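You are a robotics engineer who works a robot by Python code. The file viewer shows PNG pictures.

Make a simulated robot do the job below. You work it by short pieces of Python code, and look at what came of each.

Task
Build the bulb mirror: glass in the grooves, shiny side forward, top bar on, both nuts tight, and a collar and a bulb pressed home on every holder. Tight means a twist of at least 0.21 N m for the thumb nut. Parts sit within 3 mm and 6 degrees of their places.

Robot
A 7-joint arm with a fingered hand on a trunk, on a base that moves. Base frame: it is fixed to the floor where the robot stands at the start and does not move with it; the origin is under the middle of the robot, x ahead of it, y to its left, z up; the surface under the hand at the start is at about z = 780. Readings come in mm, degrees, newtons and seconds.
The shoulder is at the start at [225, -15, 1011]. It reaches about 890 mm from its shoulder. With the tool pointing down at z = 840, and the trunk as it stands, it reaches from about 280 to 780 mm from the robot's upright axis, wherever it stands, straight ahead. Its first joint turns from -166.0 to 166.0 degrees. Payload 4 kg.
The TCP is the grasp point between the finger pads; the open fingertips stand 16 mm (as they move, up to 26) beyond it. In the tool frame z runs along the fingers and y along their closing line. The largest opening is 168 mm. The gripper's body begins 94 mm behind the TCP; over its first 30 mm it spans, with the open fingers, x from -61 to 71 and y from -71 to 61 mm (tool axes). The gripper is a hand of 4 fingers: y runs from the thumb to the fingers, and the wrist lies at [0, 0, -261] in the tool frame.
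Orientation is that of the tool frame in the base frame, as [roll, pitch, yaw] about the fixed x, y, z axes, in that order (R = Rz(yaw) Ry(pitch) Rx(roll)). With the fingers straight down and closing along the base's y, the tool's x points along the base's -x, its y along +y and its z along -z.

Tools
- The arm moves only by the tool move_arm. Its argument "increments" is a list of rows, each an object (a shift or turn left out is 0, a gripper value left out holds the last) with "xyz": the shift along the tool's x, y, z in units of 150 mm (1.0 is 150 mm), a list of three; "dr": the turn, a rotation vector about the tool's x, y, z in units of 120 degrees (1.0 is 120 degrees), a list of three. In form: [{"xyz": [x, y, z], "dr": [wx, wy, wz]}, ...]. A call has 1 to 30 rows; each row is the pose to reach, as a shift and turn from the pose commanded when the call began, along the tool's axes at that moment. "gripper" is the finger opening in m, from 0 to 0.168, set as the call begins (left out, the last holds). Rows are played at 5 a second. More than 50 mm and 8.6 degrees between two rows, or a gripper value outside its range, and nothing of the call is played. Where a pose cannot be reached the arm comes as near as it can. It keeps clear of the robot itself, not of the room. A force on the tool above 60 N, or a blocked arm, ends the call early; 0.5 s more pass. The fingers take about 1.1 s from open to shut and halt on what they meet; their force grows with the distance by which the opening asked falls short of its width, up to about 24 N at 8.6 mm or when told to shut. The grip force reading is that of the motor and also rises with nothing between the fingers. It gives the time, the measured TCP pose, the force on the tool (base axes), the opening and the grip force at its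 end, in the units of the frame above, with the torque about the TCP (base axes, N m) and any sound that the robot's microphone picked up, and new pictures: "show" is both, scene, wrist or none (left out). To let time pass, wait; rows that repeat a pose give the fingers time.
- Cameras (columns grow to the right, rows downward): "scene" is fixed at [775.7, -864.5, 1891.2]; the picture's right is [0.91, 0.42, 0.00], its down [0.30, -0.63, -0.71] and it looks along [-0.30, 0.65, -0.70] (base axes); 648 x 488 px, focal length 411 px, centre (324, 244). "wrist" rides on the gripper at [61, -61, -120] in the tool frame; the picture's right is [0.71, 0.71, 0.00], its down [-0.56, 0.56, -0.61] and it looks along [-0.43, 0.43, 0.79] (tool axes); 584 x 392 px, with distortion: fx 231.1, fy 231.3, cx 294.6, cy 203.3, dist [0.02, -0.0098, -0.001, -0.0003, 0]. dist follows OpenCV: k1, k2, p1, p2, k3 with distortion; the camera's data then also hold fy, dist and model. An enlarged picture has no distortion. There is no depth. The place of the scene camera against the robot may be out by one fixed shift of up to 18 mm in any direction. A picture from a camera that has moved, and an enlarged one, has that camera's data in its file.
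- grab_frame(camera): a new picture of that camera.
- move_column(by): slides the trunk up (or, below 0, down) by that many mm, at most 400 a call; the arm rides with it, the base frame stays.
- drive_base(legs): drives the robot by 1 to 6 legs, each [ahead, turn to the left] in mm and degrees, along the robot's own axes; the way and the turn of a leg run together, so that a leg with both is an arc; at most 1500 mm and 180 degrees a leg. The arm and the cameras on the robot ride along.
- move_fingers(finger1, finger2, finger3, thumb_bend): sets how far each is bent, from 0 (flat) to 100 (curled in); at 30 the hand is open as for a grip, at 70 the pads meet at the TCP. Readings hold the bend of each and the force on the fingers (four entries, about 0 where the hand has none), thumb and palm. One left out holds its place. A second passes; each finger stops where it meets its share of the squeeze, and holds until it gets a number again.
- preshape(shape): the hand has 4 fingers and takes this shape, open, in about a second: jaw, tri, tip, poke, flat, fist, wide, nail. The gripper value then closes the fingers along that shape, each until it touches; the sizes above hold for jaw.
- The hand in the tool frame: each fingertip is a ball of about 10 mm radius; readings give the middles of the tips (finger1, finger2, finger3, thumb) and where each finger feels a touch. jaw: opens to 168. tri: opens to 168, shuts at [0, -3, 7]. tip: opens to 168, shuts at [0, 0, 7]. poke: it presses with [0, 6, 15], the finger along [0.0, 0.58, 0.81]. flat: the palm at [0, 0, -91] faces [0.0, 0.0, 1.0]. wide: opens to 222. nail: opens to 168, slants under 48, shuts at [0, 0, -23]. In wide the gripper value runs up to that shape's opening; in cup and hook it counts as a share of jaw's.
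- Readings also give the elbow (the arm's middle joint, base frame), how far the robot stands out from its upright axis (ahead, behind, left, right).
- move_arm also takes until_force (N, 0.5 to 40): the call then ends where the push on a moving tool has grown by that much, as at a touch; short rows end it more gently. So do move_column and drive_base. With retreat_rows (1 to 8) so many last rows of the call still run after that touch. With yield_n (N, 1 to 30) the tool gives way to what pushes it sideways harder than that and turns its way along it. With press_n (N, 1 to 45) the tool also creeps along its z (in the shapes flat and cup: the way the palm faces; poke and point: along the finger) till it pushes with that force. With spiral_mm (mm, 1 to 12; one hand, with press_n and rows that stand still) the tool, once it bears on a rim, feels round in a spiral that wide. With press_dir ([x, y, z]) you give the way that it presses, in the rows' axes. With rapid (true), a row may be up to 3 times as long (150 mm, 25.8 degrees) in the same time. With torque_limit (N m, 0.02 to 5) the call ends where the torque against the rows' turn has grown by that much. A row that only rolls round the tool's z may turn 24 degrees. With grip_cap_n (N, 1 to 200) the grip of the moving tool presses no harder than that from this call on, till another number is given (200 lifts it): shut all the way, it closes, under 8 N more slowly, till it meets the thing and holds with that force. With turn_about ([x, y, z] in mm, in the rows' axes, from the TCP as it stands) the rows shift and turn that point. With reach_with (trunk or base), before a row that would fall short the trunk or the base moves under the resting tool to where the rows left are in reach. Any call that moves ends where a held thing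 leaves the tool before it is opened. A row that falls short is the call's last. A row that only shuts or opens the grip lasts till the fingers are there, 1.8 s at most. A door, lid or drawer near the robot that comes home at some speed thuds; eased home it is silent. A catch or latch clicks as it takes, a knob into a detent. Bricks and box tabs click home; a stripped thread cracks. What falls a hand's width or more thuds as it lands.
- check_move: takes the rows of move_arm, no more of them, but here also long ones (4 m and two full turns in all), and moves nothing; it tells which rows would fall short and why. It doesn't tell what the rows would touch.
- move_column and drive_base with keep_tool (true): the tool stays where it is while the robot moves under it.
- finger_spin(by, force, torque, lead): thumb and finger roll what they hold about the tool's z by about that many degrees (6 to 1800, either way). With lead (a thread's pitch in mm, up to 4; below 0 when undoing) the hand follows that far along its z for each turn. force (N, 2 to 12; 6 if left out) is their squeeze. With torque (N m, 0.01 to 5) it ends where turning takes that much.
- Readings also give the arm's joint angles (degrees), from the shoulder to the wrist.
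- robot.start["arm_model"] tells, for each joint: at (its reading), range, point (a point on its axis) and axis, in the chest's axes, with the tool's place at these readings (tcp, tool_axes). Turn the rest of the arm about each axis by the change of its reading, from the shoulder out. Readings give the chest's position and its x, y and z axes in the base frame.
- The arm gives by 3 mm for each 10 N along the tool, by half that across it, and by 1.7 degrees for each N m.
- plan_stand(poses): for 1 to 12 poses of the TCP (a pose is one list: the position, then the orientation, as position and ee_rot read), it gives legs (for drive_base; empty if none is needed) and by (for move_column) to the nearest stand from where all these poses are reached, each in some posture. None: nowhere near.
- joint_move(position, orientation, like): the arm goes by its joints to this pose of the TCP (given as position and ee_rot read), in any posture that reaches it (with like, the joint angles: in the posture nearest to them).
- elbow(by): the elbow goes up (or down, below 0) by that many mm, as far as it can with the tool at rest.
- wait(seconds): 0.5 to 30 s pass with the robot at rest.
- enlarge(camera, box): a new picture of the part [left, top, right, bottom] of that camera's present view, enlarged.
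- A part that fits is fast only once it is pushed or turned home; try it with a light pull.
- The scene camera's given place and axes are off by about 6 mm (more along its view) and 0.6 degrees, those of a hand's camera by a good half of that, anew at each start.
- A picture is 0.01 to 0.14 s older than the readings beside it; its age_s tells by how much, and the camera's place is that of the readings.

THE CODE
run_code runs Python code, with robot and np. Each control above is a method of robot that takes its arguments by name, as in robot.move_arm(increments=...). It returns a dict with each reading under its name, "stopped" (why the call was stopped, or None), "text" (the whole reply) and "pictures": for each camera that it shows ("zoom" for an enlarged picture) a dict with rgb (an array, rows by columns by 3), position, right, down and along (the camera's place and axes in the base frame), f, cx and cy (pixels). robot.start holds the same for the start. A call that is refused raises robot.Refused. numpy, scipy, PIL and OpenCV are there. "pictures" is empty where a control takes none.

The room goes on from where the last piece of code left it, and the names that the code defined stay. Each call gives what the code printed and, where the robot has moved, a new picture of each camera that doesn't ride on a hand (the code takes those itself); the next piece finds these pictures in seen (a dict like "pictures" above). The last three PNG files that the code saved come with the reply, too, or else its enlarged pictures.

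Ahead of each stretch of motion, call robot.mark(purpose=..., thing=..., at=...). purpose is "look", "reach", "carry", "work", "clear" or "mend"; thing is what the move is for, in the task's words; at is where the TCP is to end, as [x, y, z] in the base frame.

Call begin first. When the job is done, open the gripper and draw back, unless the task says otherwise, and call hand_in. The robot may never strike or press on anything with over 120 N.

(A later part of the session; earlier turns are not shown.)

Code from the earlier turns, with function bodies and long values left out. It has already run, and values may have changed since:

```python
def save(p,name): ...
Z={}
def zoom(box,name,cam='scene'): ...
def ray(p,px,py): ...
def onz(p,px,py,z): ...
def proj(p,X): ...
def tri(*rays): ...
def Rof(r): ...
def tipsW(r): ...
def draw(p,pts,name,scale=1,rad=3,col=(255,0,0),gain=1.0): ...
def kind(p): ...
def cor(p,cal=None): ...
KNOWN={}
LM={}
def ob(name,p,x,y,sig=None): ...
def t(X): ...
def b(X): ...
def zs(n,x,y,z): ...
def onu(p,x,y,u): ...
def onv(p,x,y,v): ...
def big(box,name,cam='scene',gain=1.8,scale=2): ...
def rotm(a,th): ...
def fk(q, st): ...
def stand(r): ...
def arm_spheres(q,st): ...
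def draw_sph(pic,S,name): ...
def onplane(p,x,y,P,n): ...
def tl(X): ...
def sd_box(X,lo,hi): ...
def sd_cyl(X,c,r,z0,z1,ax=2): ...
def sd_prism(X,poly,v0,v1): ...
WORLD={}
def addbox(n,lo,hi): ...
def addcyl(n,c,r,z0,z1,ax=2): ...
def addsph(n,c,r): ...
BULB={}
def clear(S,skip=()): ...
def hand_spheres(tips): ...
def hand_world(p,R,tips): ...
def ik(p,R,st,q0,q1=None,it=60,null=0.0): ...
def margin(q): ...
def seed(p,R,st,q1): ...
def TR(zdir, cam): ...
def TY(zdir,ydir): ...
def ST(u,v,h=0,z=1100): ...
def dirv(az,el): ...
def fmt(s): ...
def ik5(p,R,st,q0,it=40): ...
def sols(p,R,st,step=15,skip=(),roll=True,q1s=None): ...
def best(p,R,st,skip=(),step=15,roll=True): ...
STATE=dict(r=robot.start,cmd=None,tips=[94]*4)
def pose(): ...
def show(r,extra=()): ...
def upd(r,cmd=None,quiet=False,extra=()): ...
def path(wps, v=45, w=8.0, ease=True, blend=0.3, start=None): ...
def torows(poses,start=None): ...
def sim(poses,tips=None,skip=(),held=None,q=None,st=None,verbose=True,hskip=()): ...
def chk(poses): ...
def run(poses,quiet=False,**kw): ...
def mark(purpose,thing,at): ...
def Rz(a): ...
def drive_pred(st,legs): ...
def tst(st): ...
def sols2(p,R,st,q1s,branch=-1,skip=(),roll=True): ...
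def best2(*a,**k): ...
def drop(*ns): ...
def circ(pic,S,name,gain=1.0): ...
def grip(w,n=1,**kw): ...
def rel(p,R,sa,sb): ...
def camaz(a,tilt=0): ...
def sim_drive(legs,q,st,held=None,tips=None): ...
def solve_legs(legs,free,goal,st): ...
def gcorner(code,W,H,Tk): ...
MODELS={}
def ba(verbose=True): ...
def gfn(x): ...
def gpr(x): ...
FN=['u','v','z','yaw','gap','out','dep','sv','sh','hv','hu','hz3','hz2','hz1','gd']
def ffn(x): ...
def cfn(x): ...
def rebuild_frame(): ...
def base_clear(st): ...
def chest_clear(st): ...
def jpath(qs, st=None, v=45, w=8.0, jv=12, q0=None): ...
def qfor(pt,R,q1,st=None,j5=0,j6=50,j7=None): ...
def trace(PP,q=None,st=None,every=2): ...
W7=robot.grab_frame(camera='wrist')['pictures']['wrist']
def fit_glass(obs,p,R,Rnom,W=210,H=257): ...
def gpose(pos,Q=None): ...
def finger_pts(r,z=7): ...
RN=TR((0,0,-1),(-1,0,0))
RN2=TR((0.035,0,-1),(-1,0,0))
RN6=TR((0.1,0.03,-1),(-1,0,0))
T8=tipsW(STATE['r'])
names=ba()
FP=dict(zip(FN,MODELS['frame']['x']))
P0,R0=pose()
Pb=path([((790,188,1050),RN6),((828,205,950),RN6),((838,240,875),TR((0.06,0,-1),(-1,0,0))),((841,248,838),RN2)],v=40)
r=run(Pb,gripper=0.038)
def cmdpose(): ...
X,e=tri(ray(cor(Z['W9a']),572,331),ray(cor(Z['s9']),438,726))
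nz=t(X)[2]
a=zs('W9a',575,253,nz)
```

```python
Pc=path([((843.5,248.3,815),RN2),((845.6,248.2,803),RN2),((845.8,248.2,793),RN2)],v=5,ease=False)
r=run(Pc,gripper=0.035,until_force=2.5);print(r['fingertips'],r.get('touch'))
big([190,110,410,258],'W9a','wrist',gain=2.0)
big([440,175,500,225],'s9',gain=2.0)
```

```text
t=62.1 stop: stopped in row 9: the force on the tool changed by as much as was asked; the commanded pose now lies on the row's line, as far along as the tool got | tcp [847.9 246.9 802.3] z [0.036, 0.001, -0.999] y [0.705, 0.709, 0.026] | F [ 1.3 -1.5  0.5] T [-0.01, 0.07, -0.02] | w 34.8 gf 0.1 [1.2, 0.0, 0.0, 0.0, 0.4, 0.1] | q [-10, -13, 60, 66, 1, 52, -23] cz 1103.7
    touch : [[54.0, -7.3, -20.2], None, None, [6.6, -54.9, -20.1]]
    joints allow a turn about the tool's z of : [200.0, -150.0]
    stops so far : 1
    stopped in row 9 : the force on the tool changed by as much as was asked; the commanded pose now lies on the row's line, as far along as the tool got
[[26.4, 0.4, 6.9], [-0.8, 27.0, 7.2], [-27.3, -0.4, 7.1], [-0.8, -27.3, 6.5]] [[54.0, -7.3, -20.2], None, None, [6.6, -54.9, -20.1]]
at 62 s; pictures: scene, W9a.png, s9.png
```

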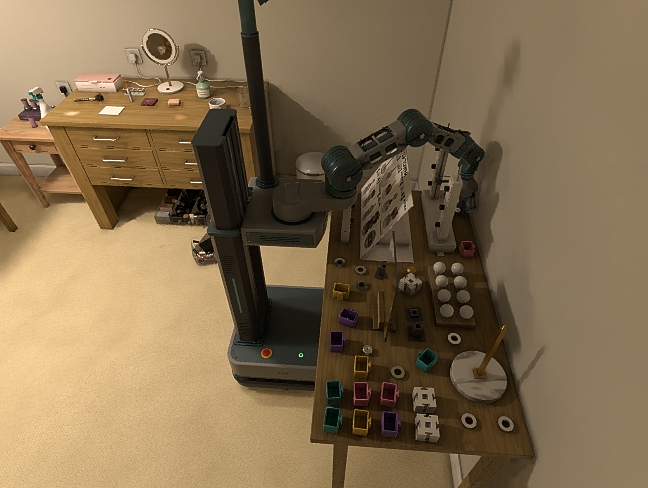

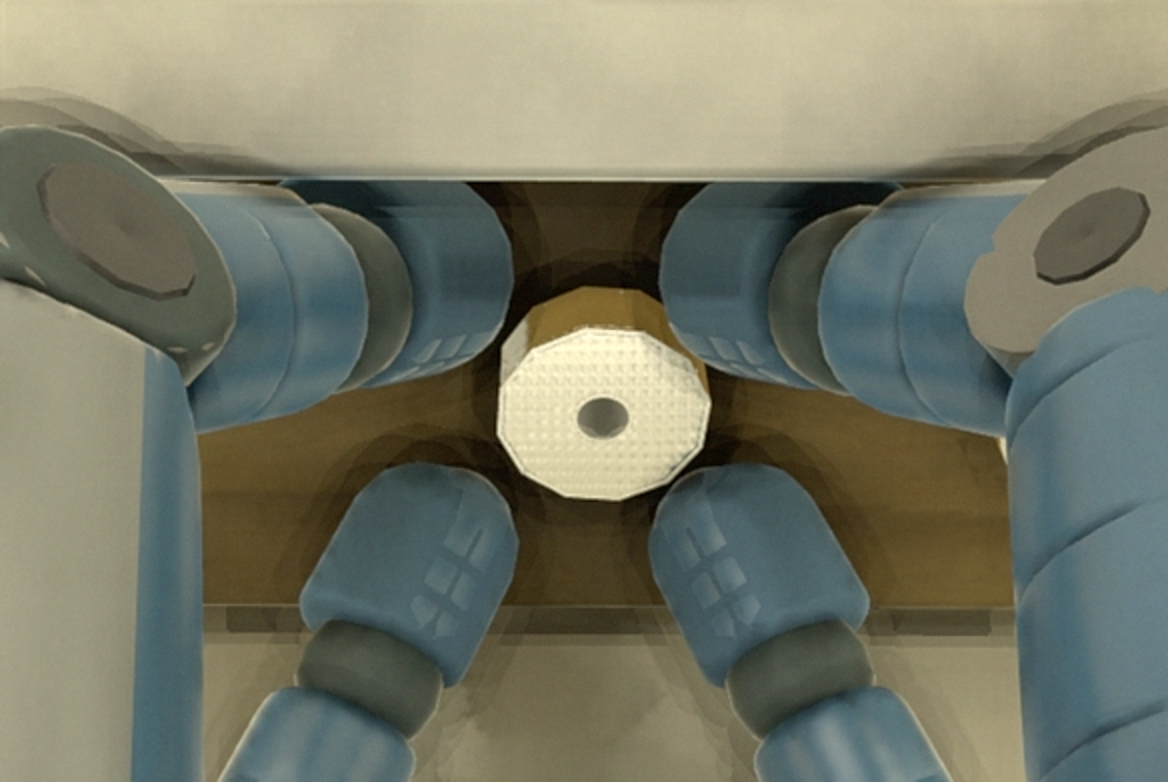

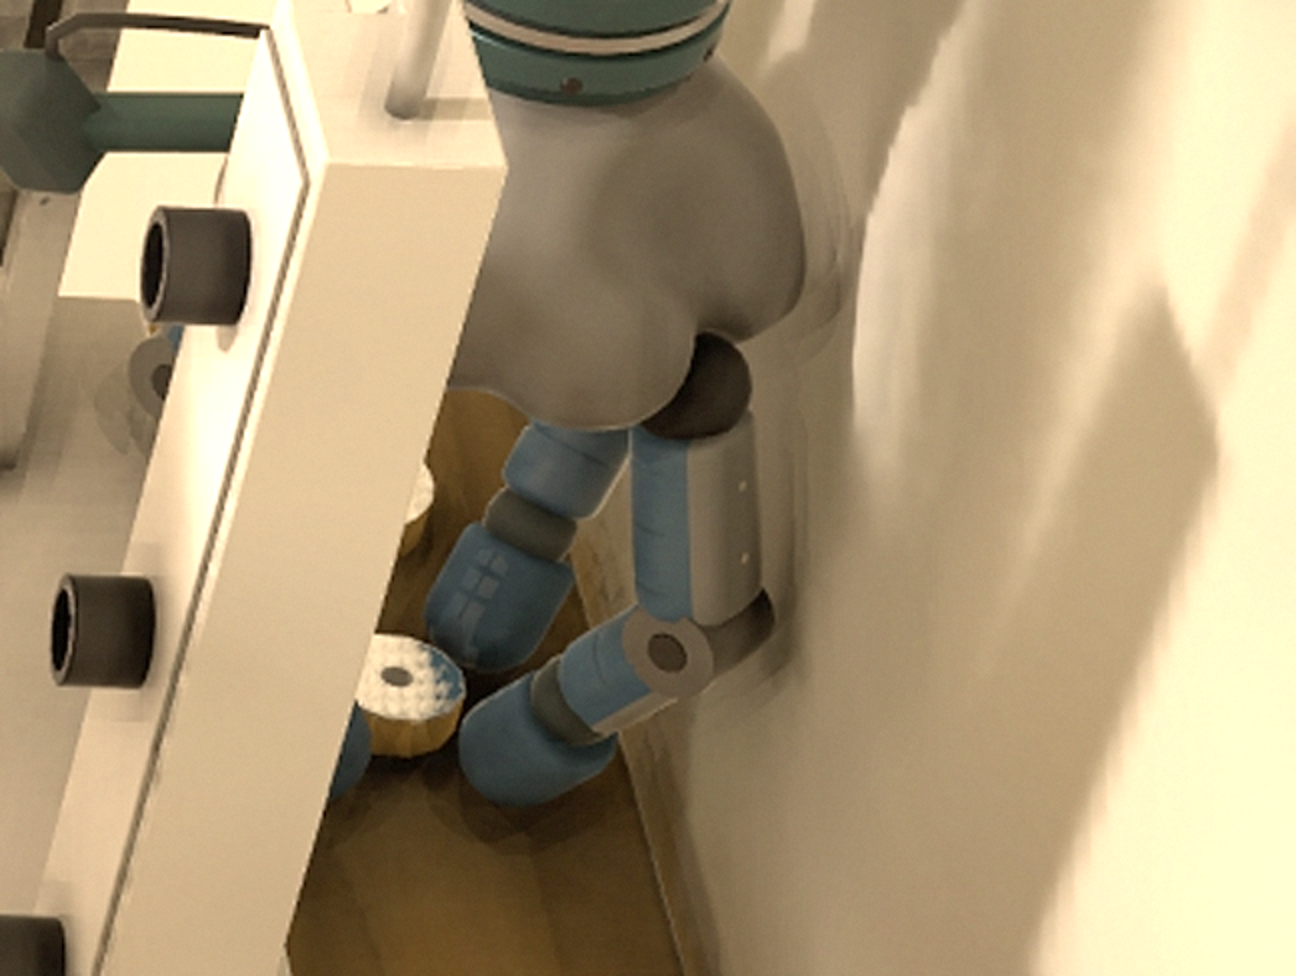

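```python
r=robot.move_arm(increments=torows([(b((847.8,248.3,802.3)),pose()[1])]*2),gripper=0.030);upd(r,extra=('fingertips',))
Pc=path([((847.8,248.3,796),pose()[1])],v=2,ease=False)
r=run(Pc,until_force=3);print(r['fingertips'],r.get('touch'))
big([190,110,410,258],'W9a','wrist',gain=2.0)
```

```text
t=63.1 stop: None | tcp [846.2 248.9 801.7] z [0.037, 0.0, -0.999] y [0.704, 0.71, 0.026] | F [-0.8 -0.   0.4] T [0.01, -0.01, 0.01] | w 34.4 gf 6.8 [1.8, 1.3, 1.3, 0.0, 0.5, 0.0] | q [-10, -13, 60, 67, 1, 52, -23] cz 1103.7
    touch : [[13.8, 1.5, 6.9], [-1.2, 13.4, 8.3], [-14.0, -1.4, 7.0], [0.8, -13.8, 6.5]]
    joints allow a turn about the tool's z of : [200.0, -150.0]
    stops so far : 1
    fingertips [[21.5, 0.1, 4.8], [-0.7, 22.0, 4.4], [-20.6, 0.2, 4.6], [0.0, -22.0, 3.9]]
t=64.1 stop: stopped in row 2: the force on the tool changed by as much as was asked; the commanded pose now lies on the row's line, as far along as the tool got | tcp [846.7 248.9 802. ] z [0.037, 0.003, -0.999] y [0.705, 0.709, 0.028] | F [-1.   1.3  3.1] T [0.04, 0.01, 0.02] | w 31.4 gf 6.7 [3.1, 2.6, 2.8, 0.0, 2.2, 0.0] | q [-10, -13, 60, 66, 1, 52, -23] cz 1103.7
    touch : [[13.9, 1.4, 8.5], [-2.1, 13.7, 7.7], [-14.0, -1.2, 8.4], [0.2, -12.8, 8.0]]
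    joints allow a turn about the tool's z of : [200.0, -150.0]
    stops so far : 1
    stopped in row 2 : the force on the tool changed by as much as was asked; the commanded pose now lies on the row's line, as far along as the tool got
[[21.5, 0.1, 4.8], [0.3, 19.9, 4.9], [-20.6, -0.4, 5.5], [-0.6, -19.9, 4.9]] [[13.9, 1.4, 8.5], [-2.1, 13.7, 7.7], [-14.0, -1.2, 8.4], [0.2, -12.8, 8.0]]
at 64 s; pictures: scene, W9a.png
```

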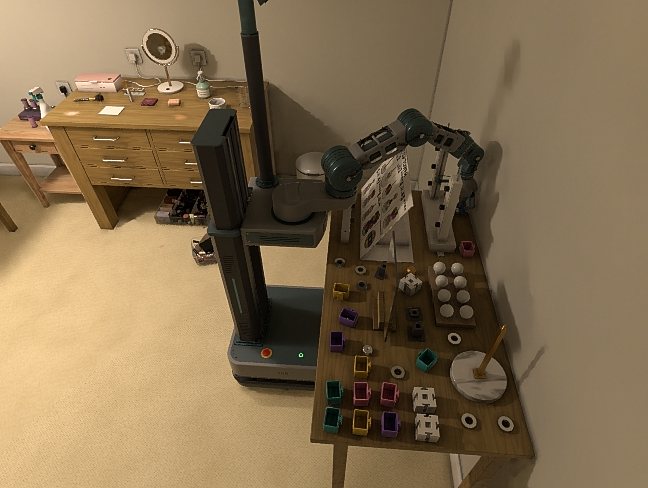

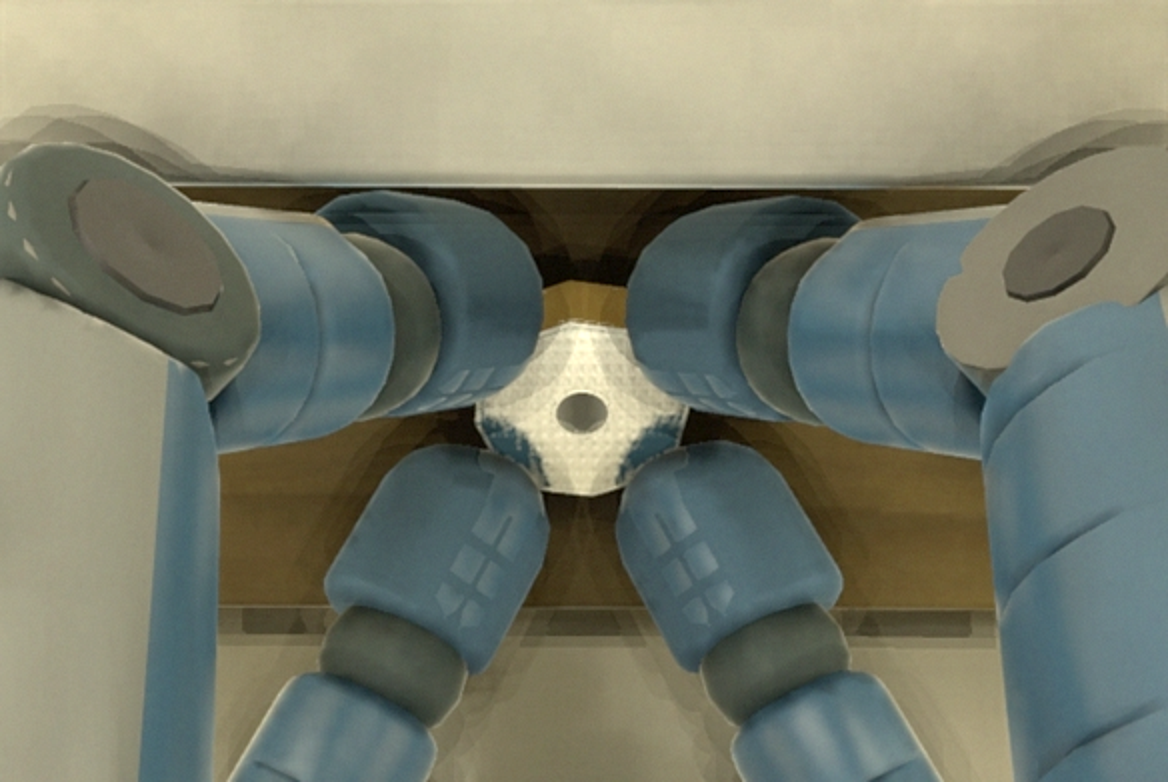

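```python
r=grip(0.0,grip_cap_n=10);print(r.get('touch'))
mark('carry','thumb nut',(392,-130,799))
Pc=path([((843,248,822),RN2)],v=8)
r=run(Pc);print(r['fingertips'],r.get('touch'))
big([190,110,410,258],'W9a','wrist',gain=2.0)
```

```text
t=64.8 stop: None | tcp [846.6 249.1 802.1] z [0.028, 0.001, -1.0] y [0.704, 0.71, 0.021] | F [-0.2 -0.1  3.5] T [-0.01, -0.02, -0.01] | w 31.0 gf 4.8 [3.9, 2.8, 3.6, 0.0, 2.4, 0.0] | q [-10, -12, 60, 66, 1, 52, -23] cz 1103.7
    mean force : [-0.13, -0.14, 2.54]
    touch : [[12.9, 1.4, 9.5], [-0.9, 12.8, 8.0], [-14.0, -0.9, 8.9], [0.9, -13.7, 8.4]]
    joints allow a turn about the tool's z of : [200.0, -150.0]
    stops so far : 1
    fingertips [[20.0, 1.0, 5.1], [0.3, 19.9, 4.9], [-20.6, -0.4, 5.5], [-0.6, -19.9, 4.9]]
[[12.9, 1.4, 9.5], [-0.9, 12.8, 8.0], [-14.0, -0.9, 8.9], [0.9, -13.7, 8.4]]
t=66.0 stop: stopped in row 4: the held thing left the tool; the commanded pose is now the measured one | tcp [844.6 248.9 809.9] z [0.037, -0.0, -0.999] y [0.711, 0.702, 0.026] | F [-0.3 -0.8 -0.2] T [0.01, 0.03, 0.03] | w 19.9 gf 0.1 [0.0, 0.0, 0.0, 0.0, 0.0, 0.0] | q [-10, -13, 58, 67, 1, 52, -23] cz 1103.7
    joints allow a turn about the tool's z of : [200.0, -150.0]
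    stops so far : 1
    stopped in row 4 : the held thing left the tool; the commanded pose is now the measured one
[[17.4, -0.9, 6.6], [0.0, 18.0, 7.3], [-18.4, -0.4, 6.1], [0.2, -18.0, 6.1]] None
at 66 s; pictures: scene, W9a.png
```

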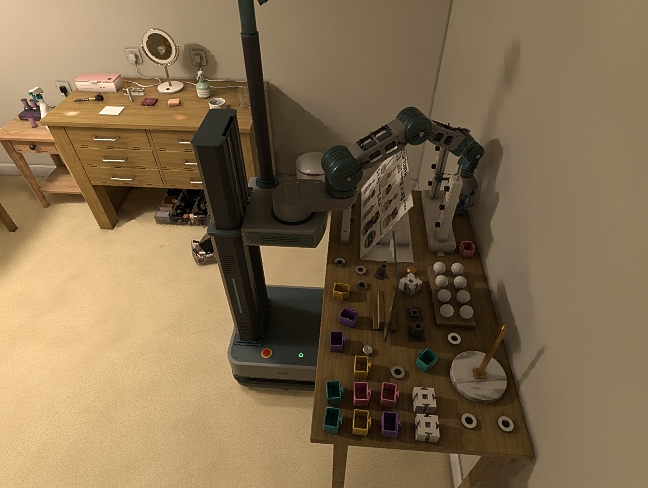

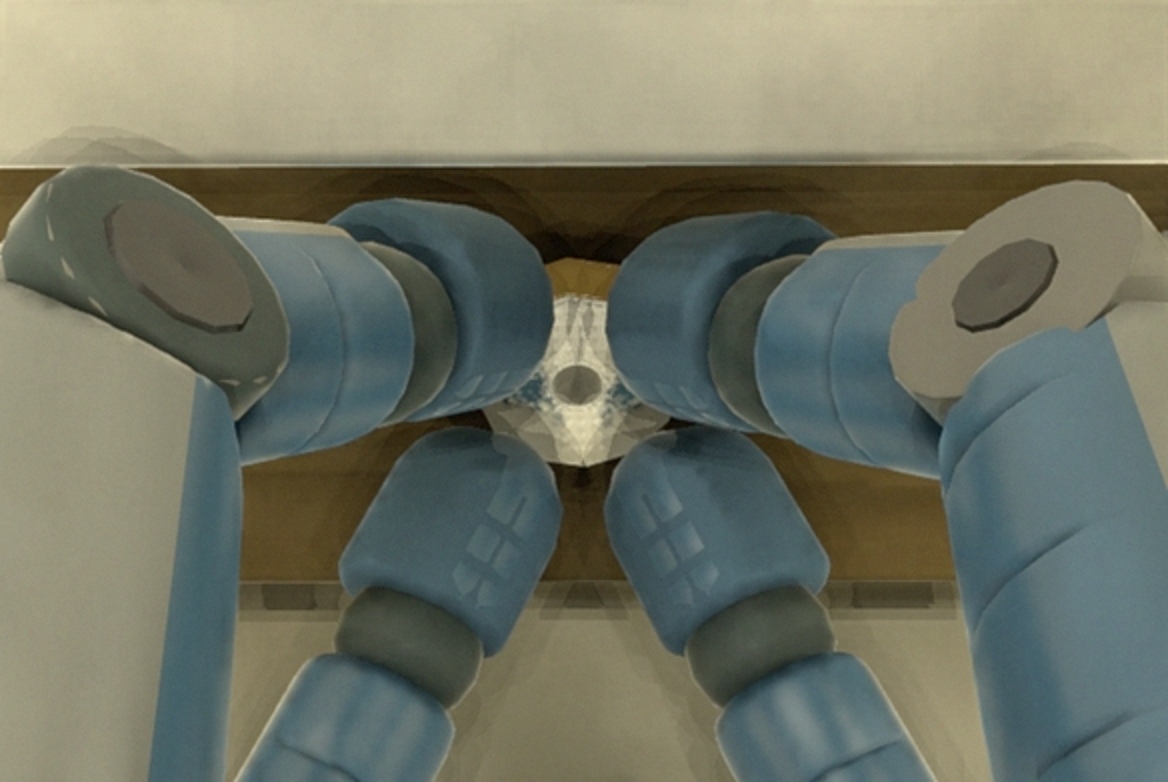

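```python
n2=zs('W9a',576,384,793.6);print(n2)
mark('mend','thumb nut',(847,248,799))
RN1=TR((0.014,0,-1),(-1,0,0))
r=run([(b((n2[0]+0.6,n2[1],809)),RN1)]*3,gripper=0.032);print(r['fingertips'])
Pc=path([((n2[0]+0.6,n2[1],795),RN1)],v=3,ease=False)
r=run(Pc,until_force=3.5);print(r['fingertips'],r.get('touch'))
big([190,110,410,258],'W9a','wrist',gain=2.0)
```

```text
[845.1 247.4 793.6]
t=67.2 stop: None | tcp [847.5 246.1 810. ] z [0.019, 0.001, -1.0] y [0.706, 0.708, 0.014] | F [0.7 0.2 0.4] T [0.0, -0.02, 0.03] | w 32.4 gf 0.1 [0.1, 0.0, 0.0, 0.0, 0.0, 0.0] | q [-10, -12, 60, 65, 1, 54, -23] cz 1103.7
    mean force : [0.1, -0.16, -0.14]
    joints allow a turn about the tool's z of : [200.0, -150.0]
    stops so far : 1
[[26.0, -0.3, 6.6], [-1.0, 25.4, 7.0], [-26.3, -0.4, 6.9], [0.3, -25.0, 6.3]]
t=68.9 stop: stopped in row 6: the force on the tool changed by as much as was asked; the commanded pose now lies on the row's line, as far along as the tool got | tcp [845.9 247.5 801.6] z [0.009, 0.001, -1.0] y [0.706, 0.708, 0.007] | F [1.5 0.2 1.7] T [-0.05, 0.07, -0.01] | w 30.4 gf 0.0 [1.5, 0.0, 0.0, 0.1, 1.3, 0.1] | q [-10, -12, 61, 64, 0, 54, -23] cz 1103.7
    touch : [[52.5, -6.1, -18.5], None, None, [7.1, -52.7, -19.1]]
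    joints allow a turn about the tool's z of : [200.0, -150.0]
    stops so far : 1
    stopped in row 6 : the force on the tool changed by as much as was asked; the commanded pose now lies on the row's line, as far along as the tool got
[[26.1, -0.1, 7.2], [-1.0, 25.4, 7.0], [-25.4, -0.1, 8.3], [-0.2, -25.0, 7.5]] [[52.5, -6.1, -18.5], None, None, [7.1, -52.7, -19.1]]
at 69 s; pictures: scene, W9a.png
```

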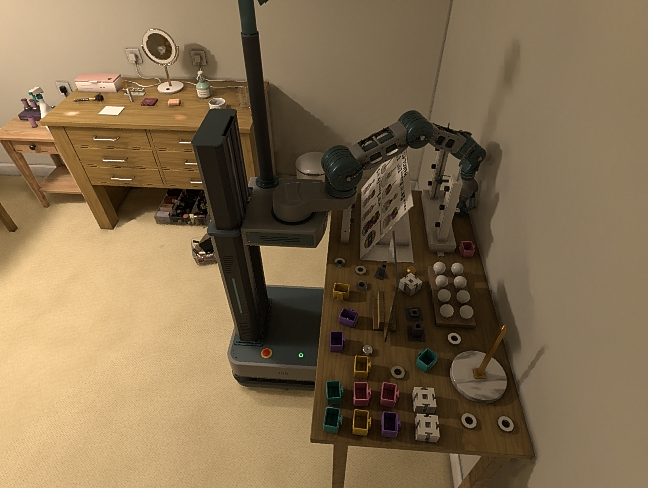

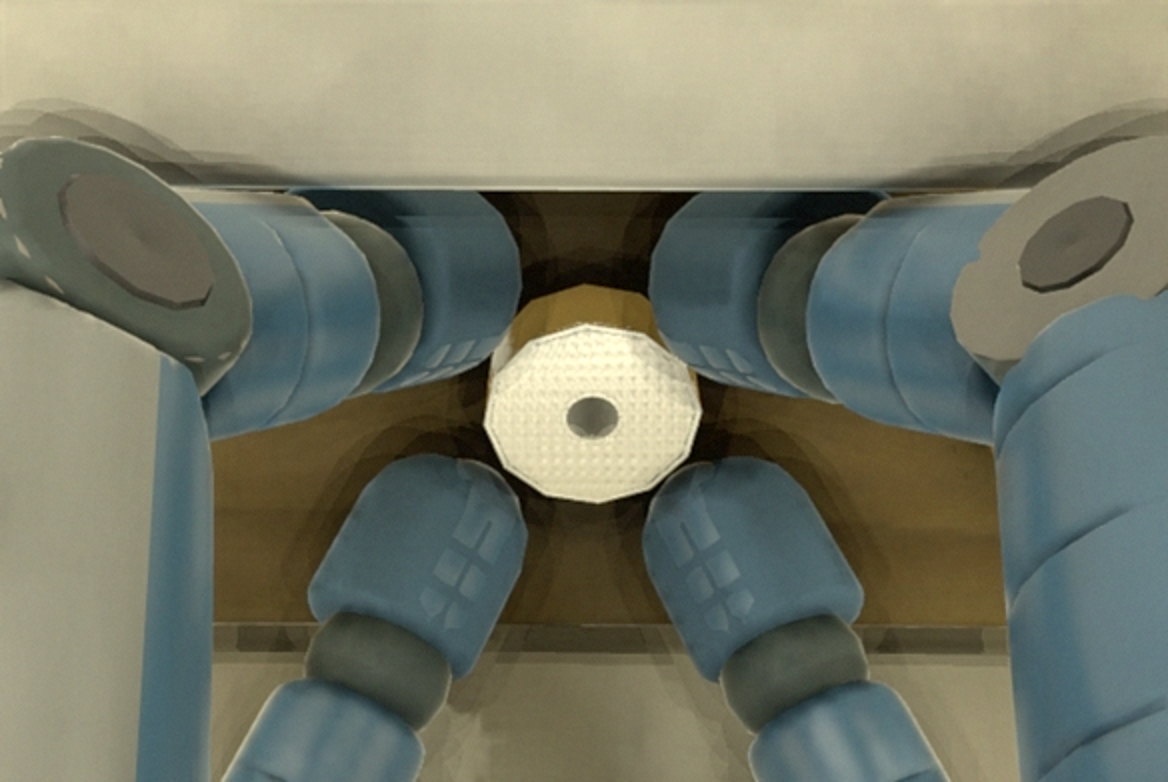

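```python
p,R=pose();pt=t(p)
Pc=path([(pt+[1.8,0.2,-1],R),(pt+[3,0.2,-4],R),(pt+[3,0.2,-7],R)],v=1.6,ease=False)
r=run(Pc,until_force=3.0);print(r['fingertips'],r.get('touch'))
big([190,110,410,258],'W9a','wrist',gain=2.0)
```

```text
t=70.5 stop: stopped in row 6: the force on the tool changed by as much as was asked; the commanded pose now lies on the row's line, as far along as the tool got | tcp [848.2 247.  797.4] z [0.009, 0.001, -1.0] y [0.706, 0.708, 0.007] | F [ 0.9 -0.5  0.5] T [0.07, 0.07, -0.05] | w 32.8 gf 0.0 [1.5, 0.2, 0.2, 0.0, 0.1, 0.0] | q [-11, -12, 62, 62, 0, 55, -23] cz 1103.7
    touch : [[55.6, -6.5, -22.9], None, None, None]
    joints allow a turn about the tool's z of : [200.0, -150.0]
    stops so far : 1
    stopped in row 6 : the force on the tool changed by as much as was asked; the commanded pose now lies on the row's line, as far along as the tool got
[[27.0, 0.0, 5.8], [-1.0, 25.4, 7.0], [-25.7, 0.0, 7.0], [-0.7, -25.6, 5.4]] [[55.6, -6.5, -22.9], None, None, None]
at 71 s; pictures: scene, W9a.png
```

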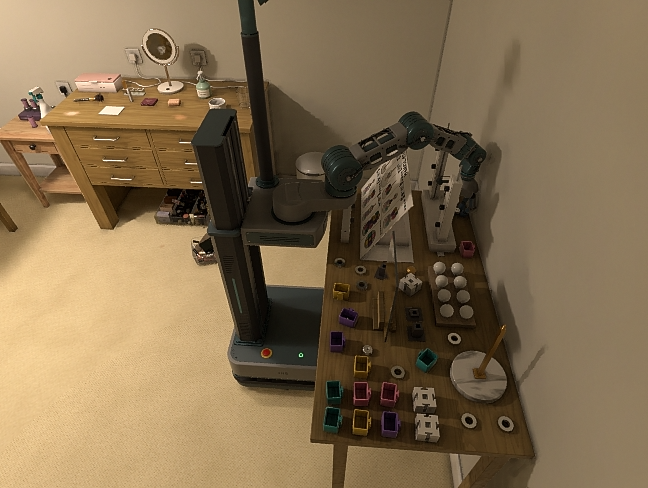

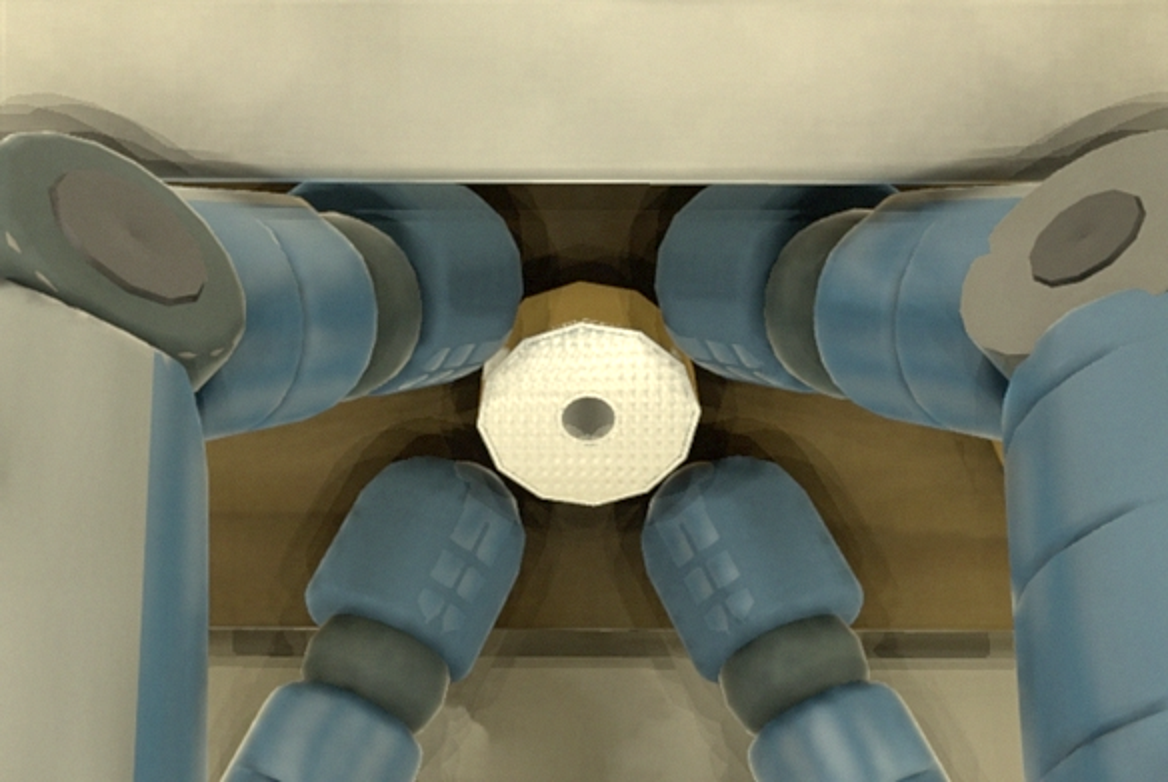

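```python
r=grip(0.0,n=3,grip_cap_n=10,press_n=2);print(r.get('touch'))
p,R=pose();pt=t(p)
Pc=path([(pt+[-0.5,0,8],R),((843,248,824),RN2)],v=8)
r=run(Pc);print(r['fingertips'],r.get('touch'))
big([190,110,410,258],'W9a','wrist',gain=2.0)
```

```text
t=71.8 stop: None | tcp [848.  247.3 797.3] z [0.011, -0.001, -1.0] y [0.706, 0.708, 0.007] | F [-1.   0.8 -0.2] T [0.01, 0.04, 0.01] | w 24.1 gf 10.5 [9.6, 10.0, 8.7, 0.1, 9.8, 0.0] | q [-11, -12, 62, 63, 0, 54, -23] cz 1103.7
    mean force : [-0.52, 0.36, 1.75]
    touch : [[15.5, 0.2, 7.1], [0.1, 13.6, 7.2], [-12.6, 0.3, 6.3], [-0.3, -14.2, 5.2]]
    joints allow a turn about the tool's z of : [200.0, -150.0]
    stops so far : 1
    fingertips [[20.9, 0.0, 6.8], [0.4, 20.5, 6.6], [-19.0, -0.5, 5.9], [-0.4, -19.6, 6.2]]
[[15.5, 0.2, 7.1], [0.1, 13.6, 7.2], [-12.6, 0.3, 6.3], [-0.3, -14.2, 5.2]]
t=73.3 stop: None | tcp [841.8 248.  826.5] z [0.035, 0.002, -0.999] y [0.706, 0.707, 0.026] | F [ 0.7  0.4 -0.1] T [-0.05, -0.04, 0.0] | w 23.2 gf 10.4 [9.0, 9.7, 8.6, 0.1, 9.7, 0.1] | q [-10, -13, 56, 69, 1, 53, -23] cz 1103.7
    touch : [[15.1, 0.0, 6.2], [0.0, 14.5, 6.8], [-13.1, -0.5, 5.2], [0.2, -14.5, 6.0]]
    joints allow a turn about the tool's z of : [200.0, -150.0]
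    stops so far : 1
[[20.9, 0.0, 6.8], [0.4, 20.5, 6.6], [-19.0, -0.5, 5.9], [-0.4, -19.6, 6.2]] [[15.1, 0.0, 6.2], [0.0, 14.5, 6.8], [-13.1, -0.5, 5.2], [0.2, -14.5, 6.0]]
at 73 s; pictures: scene, W9a.png
```

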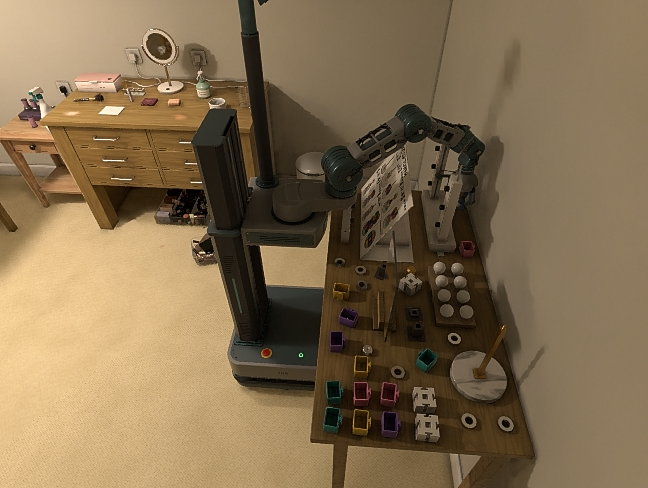

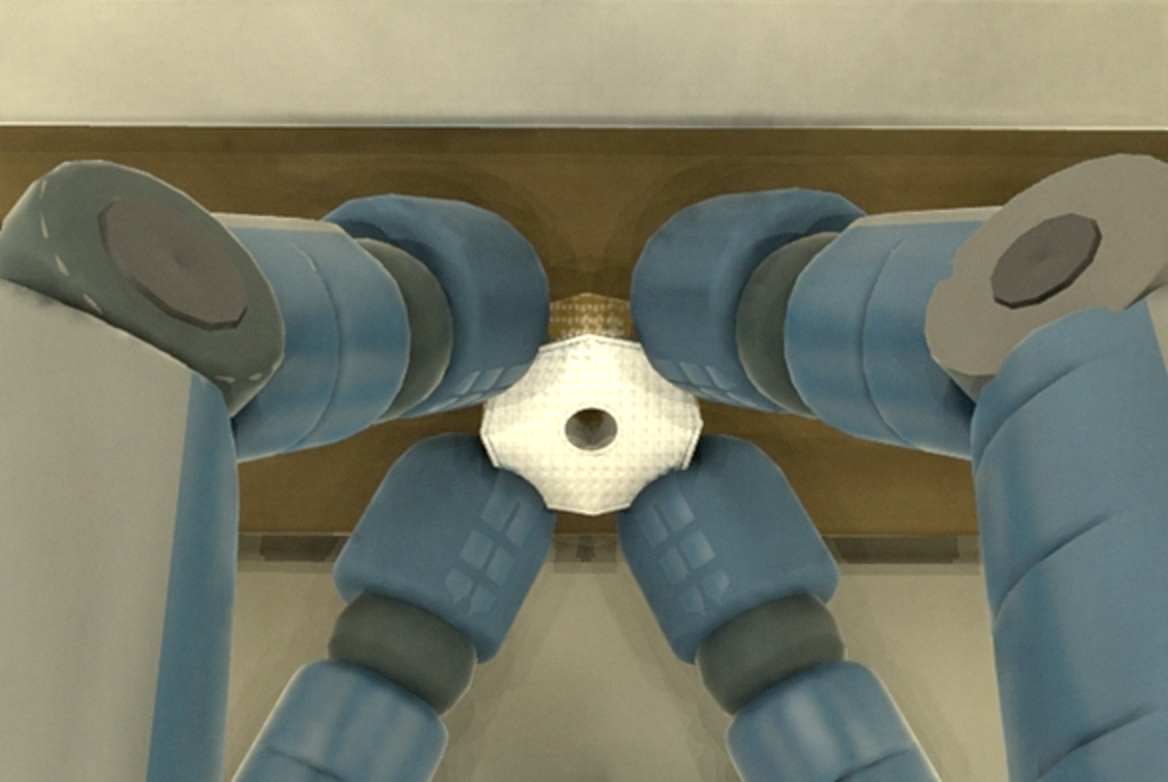

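```python
def self_clear(q,st,tips):
    S,p,R=arm_spheres(q,st);H=hand_world(p,R,tips);A=S[:10]
    d1=(np.linalg.norm(H[:,None,:3]-A[None,:,:3],axis=2)-H[:,None,3]-A[None,:,3]).min()
    L=(np.vstack([H,S[12:]])[:,:3]-[st[0],st[1],0])@Rz(st[2]);rad=np.r_[H[:,3],S[12:,3]]
    d2=min((sd_box(L,(-110,-115,st[3]-235),(172,180,st[3]-158))-rad).min(),(sd_box(L,(-240,-130,0),(-95,130,1330))-rad).min(),(sd_cyl(L,(-51,152),35,900,1800)-rad).min())
    return round(min(d1,d2))
def simself(poses,tips=None,q=None,st=None):
    q=np.array(STATE['r']['joint angles'] if q is None else q,float);st=stand(STATE['r']) if st is None else st;o=[]
    for p,R in poses: q,e=ik(p,R,st,q);o.append(self_clear(q,st,tips or STATE['tips']))
    print('self clearance',min(o),'at row',int(np.argmin(o)));return min(o)
WORLD.pop('nut2');STATE['tips']=[20]*4
addbox('fbase',(712,12,780),(803,346,821));addbox('wall',(902,-2000,0),(1200,2000,2500));addbox('table',(336,-684,700),(897,390,782))
RP=TR((0,0,-1),(0,-1,0))
Pd=path([((838,240,875),TR((0.06,0,-1),(-1,0,0))),((828,205,950),RN6),((790,188,1050),RN6),((680,130,1115),RN),((520,-30,1110),TR((0,0,-1),(-1,-0.7,0))),((400,-122,930),RP),((392,-130,815),RP)],v=45)
s1=sim(Pd);simself(Pd);trace(Pd,every=4);c=chk(Pd)
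```

```text
sim rows 25 err 0.0002 margin 0 arm (19.8, 'postL', 20, 0) hand (10.7, 'wall', 23, 0) held  q [106, -107, 18, 147, 0, 15, -134]
self clearance -1 at row 16
0 [840. 245. 846.] [-10. -14.  53.  71.   2.  54. -23.] tilt 3
4 [ 808.  196. 1002.] [ -5. -16.  26.  84.   1.  64. -25.] tilt 6
8 [ 691.  134. 1106.] [ -1. -18.   0.  97.   0.  82. -27.] tilt 1
code45:34: RuntimeWarning: invalid value encountered in arccos
  if i%every==0 or i==len(PP)-1: print(i,t(p_).round(),np.round(q),'tilt %.0f'%np.degrees(np.arccos(-R_[2,2])))
12 [ 564.   14. 1111.] [ 17. -27. -29. 122.  -0.  87. -60.] tilt nan
16 [ 475.  -64. 1043.] [ 36. -39. -45. 145.  -0.  81. -98.] tilt nan
20 [ 407. -117.  938.] [  94. -100.  -14.  147.    0.   47. -126.] tilt 0
24 [ 392. -130.  815.] [ 106. -107.   18.  147.    0.   15. -134.] tilt 0
check: every row is in reach
fingertips at the last pose, as now bent (base frame): [[404.0, 4.0, 808.0], [394.0, 31.0, 807.0], [420.0, 41.0, 808.0], [431.0, 15.0, 808.0]]
at 73 s; pictures: scene
```

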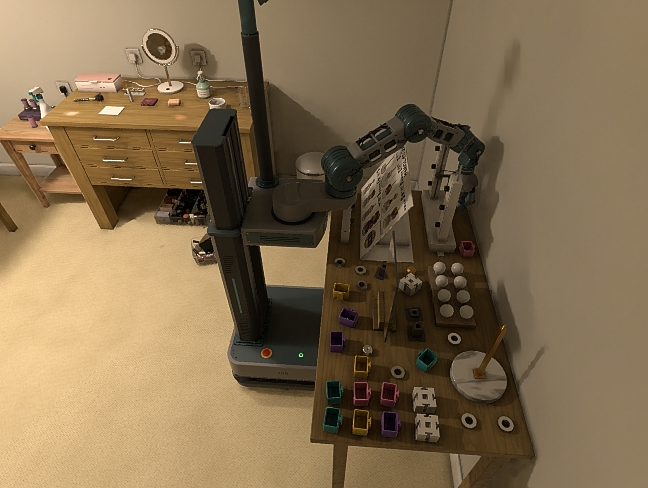

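```python
res=[]
for u_ in (676,682,688,694):
    for v_ in (-40,-33,-26,-19):
        for a in (225,240,255,270,285):
            Rq=TR((0,0,-1),(np.cos(np.radians(a)),np.sin(np.radians(a)),0))
            c_=min(clear(hand_world(b([u_,v_,z_]),Rq,[28]*4),['table'])[0] for z_ in (797,850,900,950,1000))
            res.append((c_,u_,v_,a))
res.sort(reverse=True);print(res[:5])
_,u_,v_,a=res[0];RP=TR((0,0,-1),(np.cos(np.radians(a)),np.sin(np.radians(a)),0));PARK=np.array([u_,v_,797.])
Pd=path([((838,240,875),TR((0.06,0,-1),(-1,0,0))),((828,205,950),RN6),((790,188,1050),RN6),((700,140,1120),RN),((665,10,1120),TR((0,0,-1),(-1,-1,0))),((u_,v_,1020),RP),((u_,v_,812),RP)],v=45)
s1=sim(Pd);simself(Pd);trace(Pd,every=4)
```

```text
[((6.9, 'card', 3), 694, -19, 225), ((3.1, 'b00', 33), 688, -19, 240), ((2.4, 'tray', 35), 694, -26, 225), ((1.0, 'card', 3), 688, -19, 225), ((1.0, 'card', 3), 688, -26, 225)]
sim rows 23 err 0.0001 margin 24 arm (9.2, 'postR', 20, 22) hand (8.0, 'fbase', 15, 22) held  q [22, -25, 31, 122, 0, 27, -87]
self clearance 135 at row 11
0 [840. 245. 846.] [-10. -14.  53.  71.   2.  54. -23.] tilt 3
4 [ 809.  196. 1000.] [ -5. -16.  26.  84.   1.  64. -25.] tilt 6
8 [ 706.  139. 1114.] [ -1. -17.   4.  91.   0.  85. -28.] tilt 0
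12 [ 676.   50. 1120.] [ 12. -23.  -4.  99.  -0.  85. -65.] tilt 0
16 [ 690.  -15. 1029.] [ 21. -25.   2. 111.   0.  68. -87.] tilt 0
20 [694. -19. 854.] [ 22. -25.  23. 123.   0.  34. -87.] tilt 0
22 [694. -19. 812.] [ 22. -25.  31. 122.   0.  27. -87.] tilt 0
at 73 s; pictures: none, as the robot has not moved
```

```python
Pd=path([((838,240,875),TR((0.06,0,-1),(-1,0,0))),((828,205,950),RN6),((790,188,1050),RN6),((700,140,1120),RN),((675,10,1120),TR((0,0,-1),(-1,-0.8,0))),((698,-22,1030),RP),((696,-21,880),RP),((693,-20,812),RP)],v=45)
s1=sim(Pd)
if s1['hand'][0]>6 and s1['arm'][0]>6:
    mark('carry','thumb nut',PARK)
    r=run(Pd);print(r.get('touch'))
    if not r['stopped']:
        r=run(path([((693,-20,793),RP)],v=4,ease=False),until_force=2);print(r['fingertips'],r.get('touch'))
        big([190,110,410,258],'W10a','wrist',gain=2.0)
```

```text
sim rows 22 err 0.0002 margin 24 arm (10.6, 'postR', 20, 21) hand (9.0, 'fbase', 15, 21) held  q [22, -25, 30, 123, 0, 27, -87]
t=78.2 stop: None | tcp [696.4 -19.  811.7] z [0.0, 0.003, -1.0] y [0.007, 1.0, 0.003] | F [-0.  -0.3 -0.7] T [-0.01, 0.02, 0.02] | w 23.2 gf 10.1 [8.4, 9.6, 8.0, 0.1, 9.7, 0.0] | q [22, -25, 31, 122, 0, 27, -87] cz 1103.7
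    touch : [[14.5, 0.1, 5.8], [0.5, 13.5, 7.2], [-12.6, -0.6, 6.2], [0.3, -13.1, 5.8]]
    joints allow a turn about the tool's z of : [280.0, -90.0]
    stops so far : 1
[[14.5, 0.1, 5.8], [0.5, 13.5, 7.2], [-12.6, -0.6, 6.2], [0.3, -13.1, 5.8]]
t=79.7 stop: stopped in row 5: the force on the tool changed by as much as was asked; the commanded pose now lies on the row's line, as far along as the tool got | tcp [691.7 -20.6 797.3] z [0.002, 0.003, -1.0] y [-0.0, 1.0, 0.003] | F [ 0.  -0.4  1.1] T [-0.05, 0.02, 0.01] | w 23.1 gf 10.0 [8.5, 11.5, 8.0, 0.0, 10.7, 0.1] | q [22, -25, 33, 123, 0, 24, -88] cz 1103.6
    touch : [[14.9, 0.1, 7.5], [0.1, 14.7, 7.1], [-13.6, -0.2, 5.8], [-0.1, -14.4, 6.8]]
    joints allow a turn about the tool's z of : [280.0, -90.0]
    stops so far : 1
    stopped in row 5 : the force on the tool changed by as much as was asked; the commanded pose now lies on the row's line, as far along as the tool got
[[20.9, 0.0, 6.8], [0.8, 20.1, 6.5], [-19.4, 0.5, 6.9], [-0.4, -19.6, 6.2]] [[14.9, 0.1, 7.5], [0.1, 14.7, 7.1], [-13.6, -0.2, 5.8], [-0.1, -14.4, 6.8]]
at 80 s; pictures: scene, W10a.png
```

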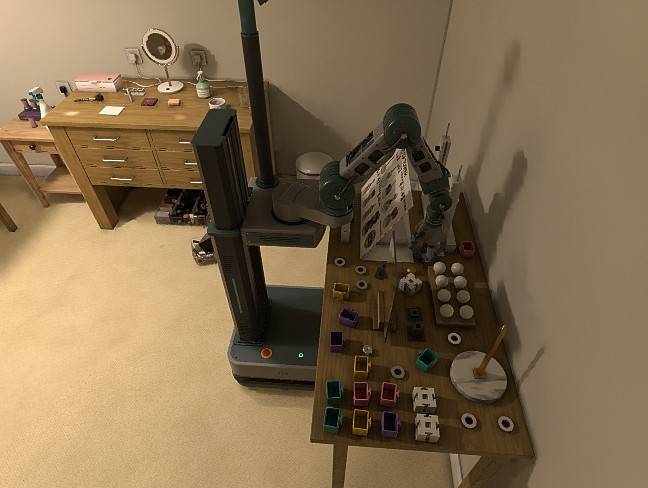

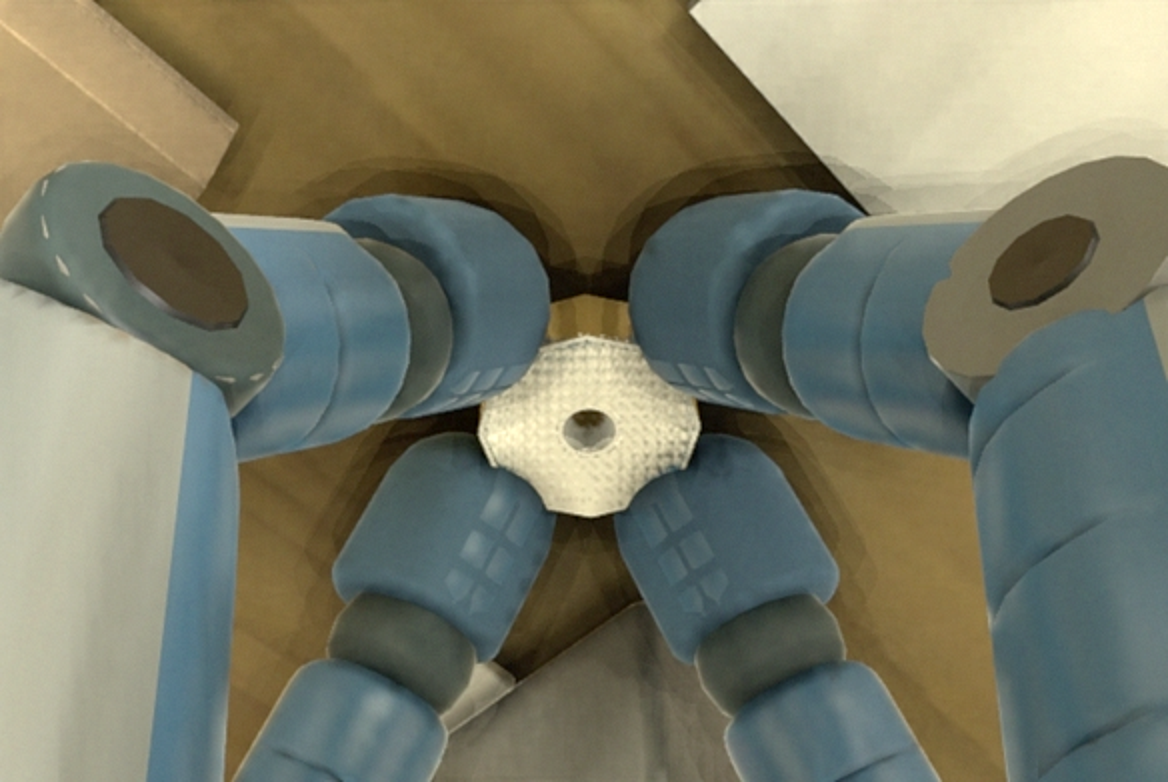

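```python
mark('clear','thumb nut',(698,-22,1030))
r=grip(0.036,grip_cap_n=200);STATE['tips']=[27]*4
p,R=pose();NUT2=np.r_[t(p)[:2]+[-0.7,0.4],793.6];addcyl('nut2',NUT2[:2],14.5,780,794)
big([190,110,410,258],'W10a','wrist',gain=2.0);print('nut2',zs('W10a',588,430,793.6))
Pe=path([(t(p)+[1,0,30],R),((698,-22,900),R),((699,-24,1035),R),((660,-130,1105),TR((0,0,-1),(-1,-0.5,0))),((533,-284,1085),RN)],v=45)
s1=sim(Pe,hskip=['table','nut2']);simself(Pe)
if s1['hand'][0]>2:
    mark('reach','glass',(533,-285,965))
    r=run(Pe)
    big([355,215,435,345],'s11',gain=1.8)
    Z['W11']=robot.grab_frame(camera='wrist')['pictures']['wrist'];draw(Z['W11'],[],'W11',scale=2,gain=1.3)
```

```text
t=80.7 stop: None | tcp [691.7 -20.5 797.3] z [0.002, 0.003, -1.0] y [-0.0, 1.0, 0.003] | F [-0.2 -0.5  1. ] T [-0.01, 0.0, -0.01] | w 37.4 gf 0.1 [0.4, 0.0, 0.1, 0.1, 0.4, 0.1] | q [22, -25, 33, 123, 0, 24, -88] cz 1103.7
    mean force : [0.12, 0.07, 0.89]
    touch : [None, None, None, [-0.3, -28.1, 17.9]]
    joints allow a turn about the tool's z of : [280.0, -90.0]
    stops so far : 1
    fingertips [[28.2, -0.2, 6.0], [-0.3, 28.2, 6.8], [-26.5, 0.1, 6.6], [-0.1, -26.9, 5.2]]
nut2 [690.7 -22.3 793.6]
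sim rows 15 err 0.0001 margin 24 arm (12.3, 'postR', 20, 0) hand (9.7, 'fbase', 16, 0) held  q [48, -7, -9, 111, 0, 78, -87]
self clearance 143 at row 12
t=84.1 stop: None | tcp [ 534.3 -282.8 1087.1] z [-0.006, -0.001, -1.0] y [0.703, 0.711, -0.005] | F [-0.6  1.3 -0.5] T [0.01, -0.04, 0.01] | w 37.3 gf 0.0 [0.0, 0.0, 0.0, 0.1, 0.0, 0.0] | q [48, -7, -10, 111, 1, 79, -88] cz 1103.7
    joints allow a turn about the tool's z of : [280.0, -90.0]
    stops so far : 1
at 84 s; pictures: scene, W10a.png, s11.png, W11.png
```

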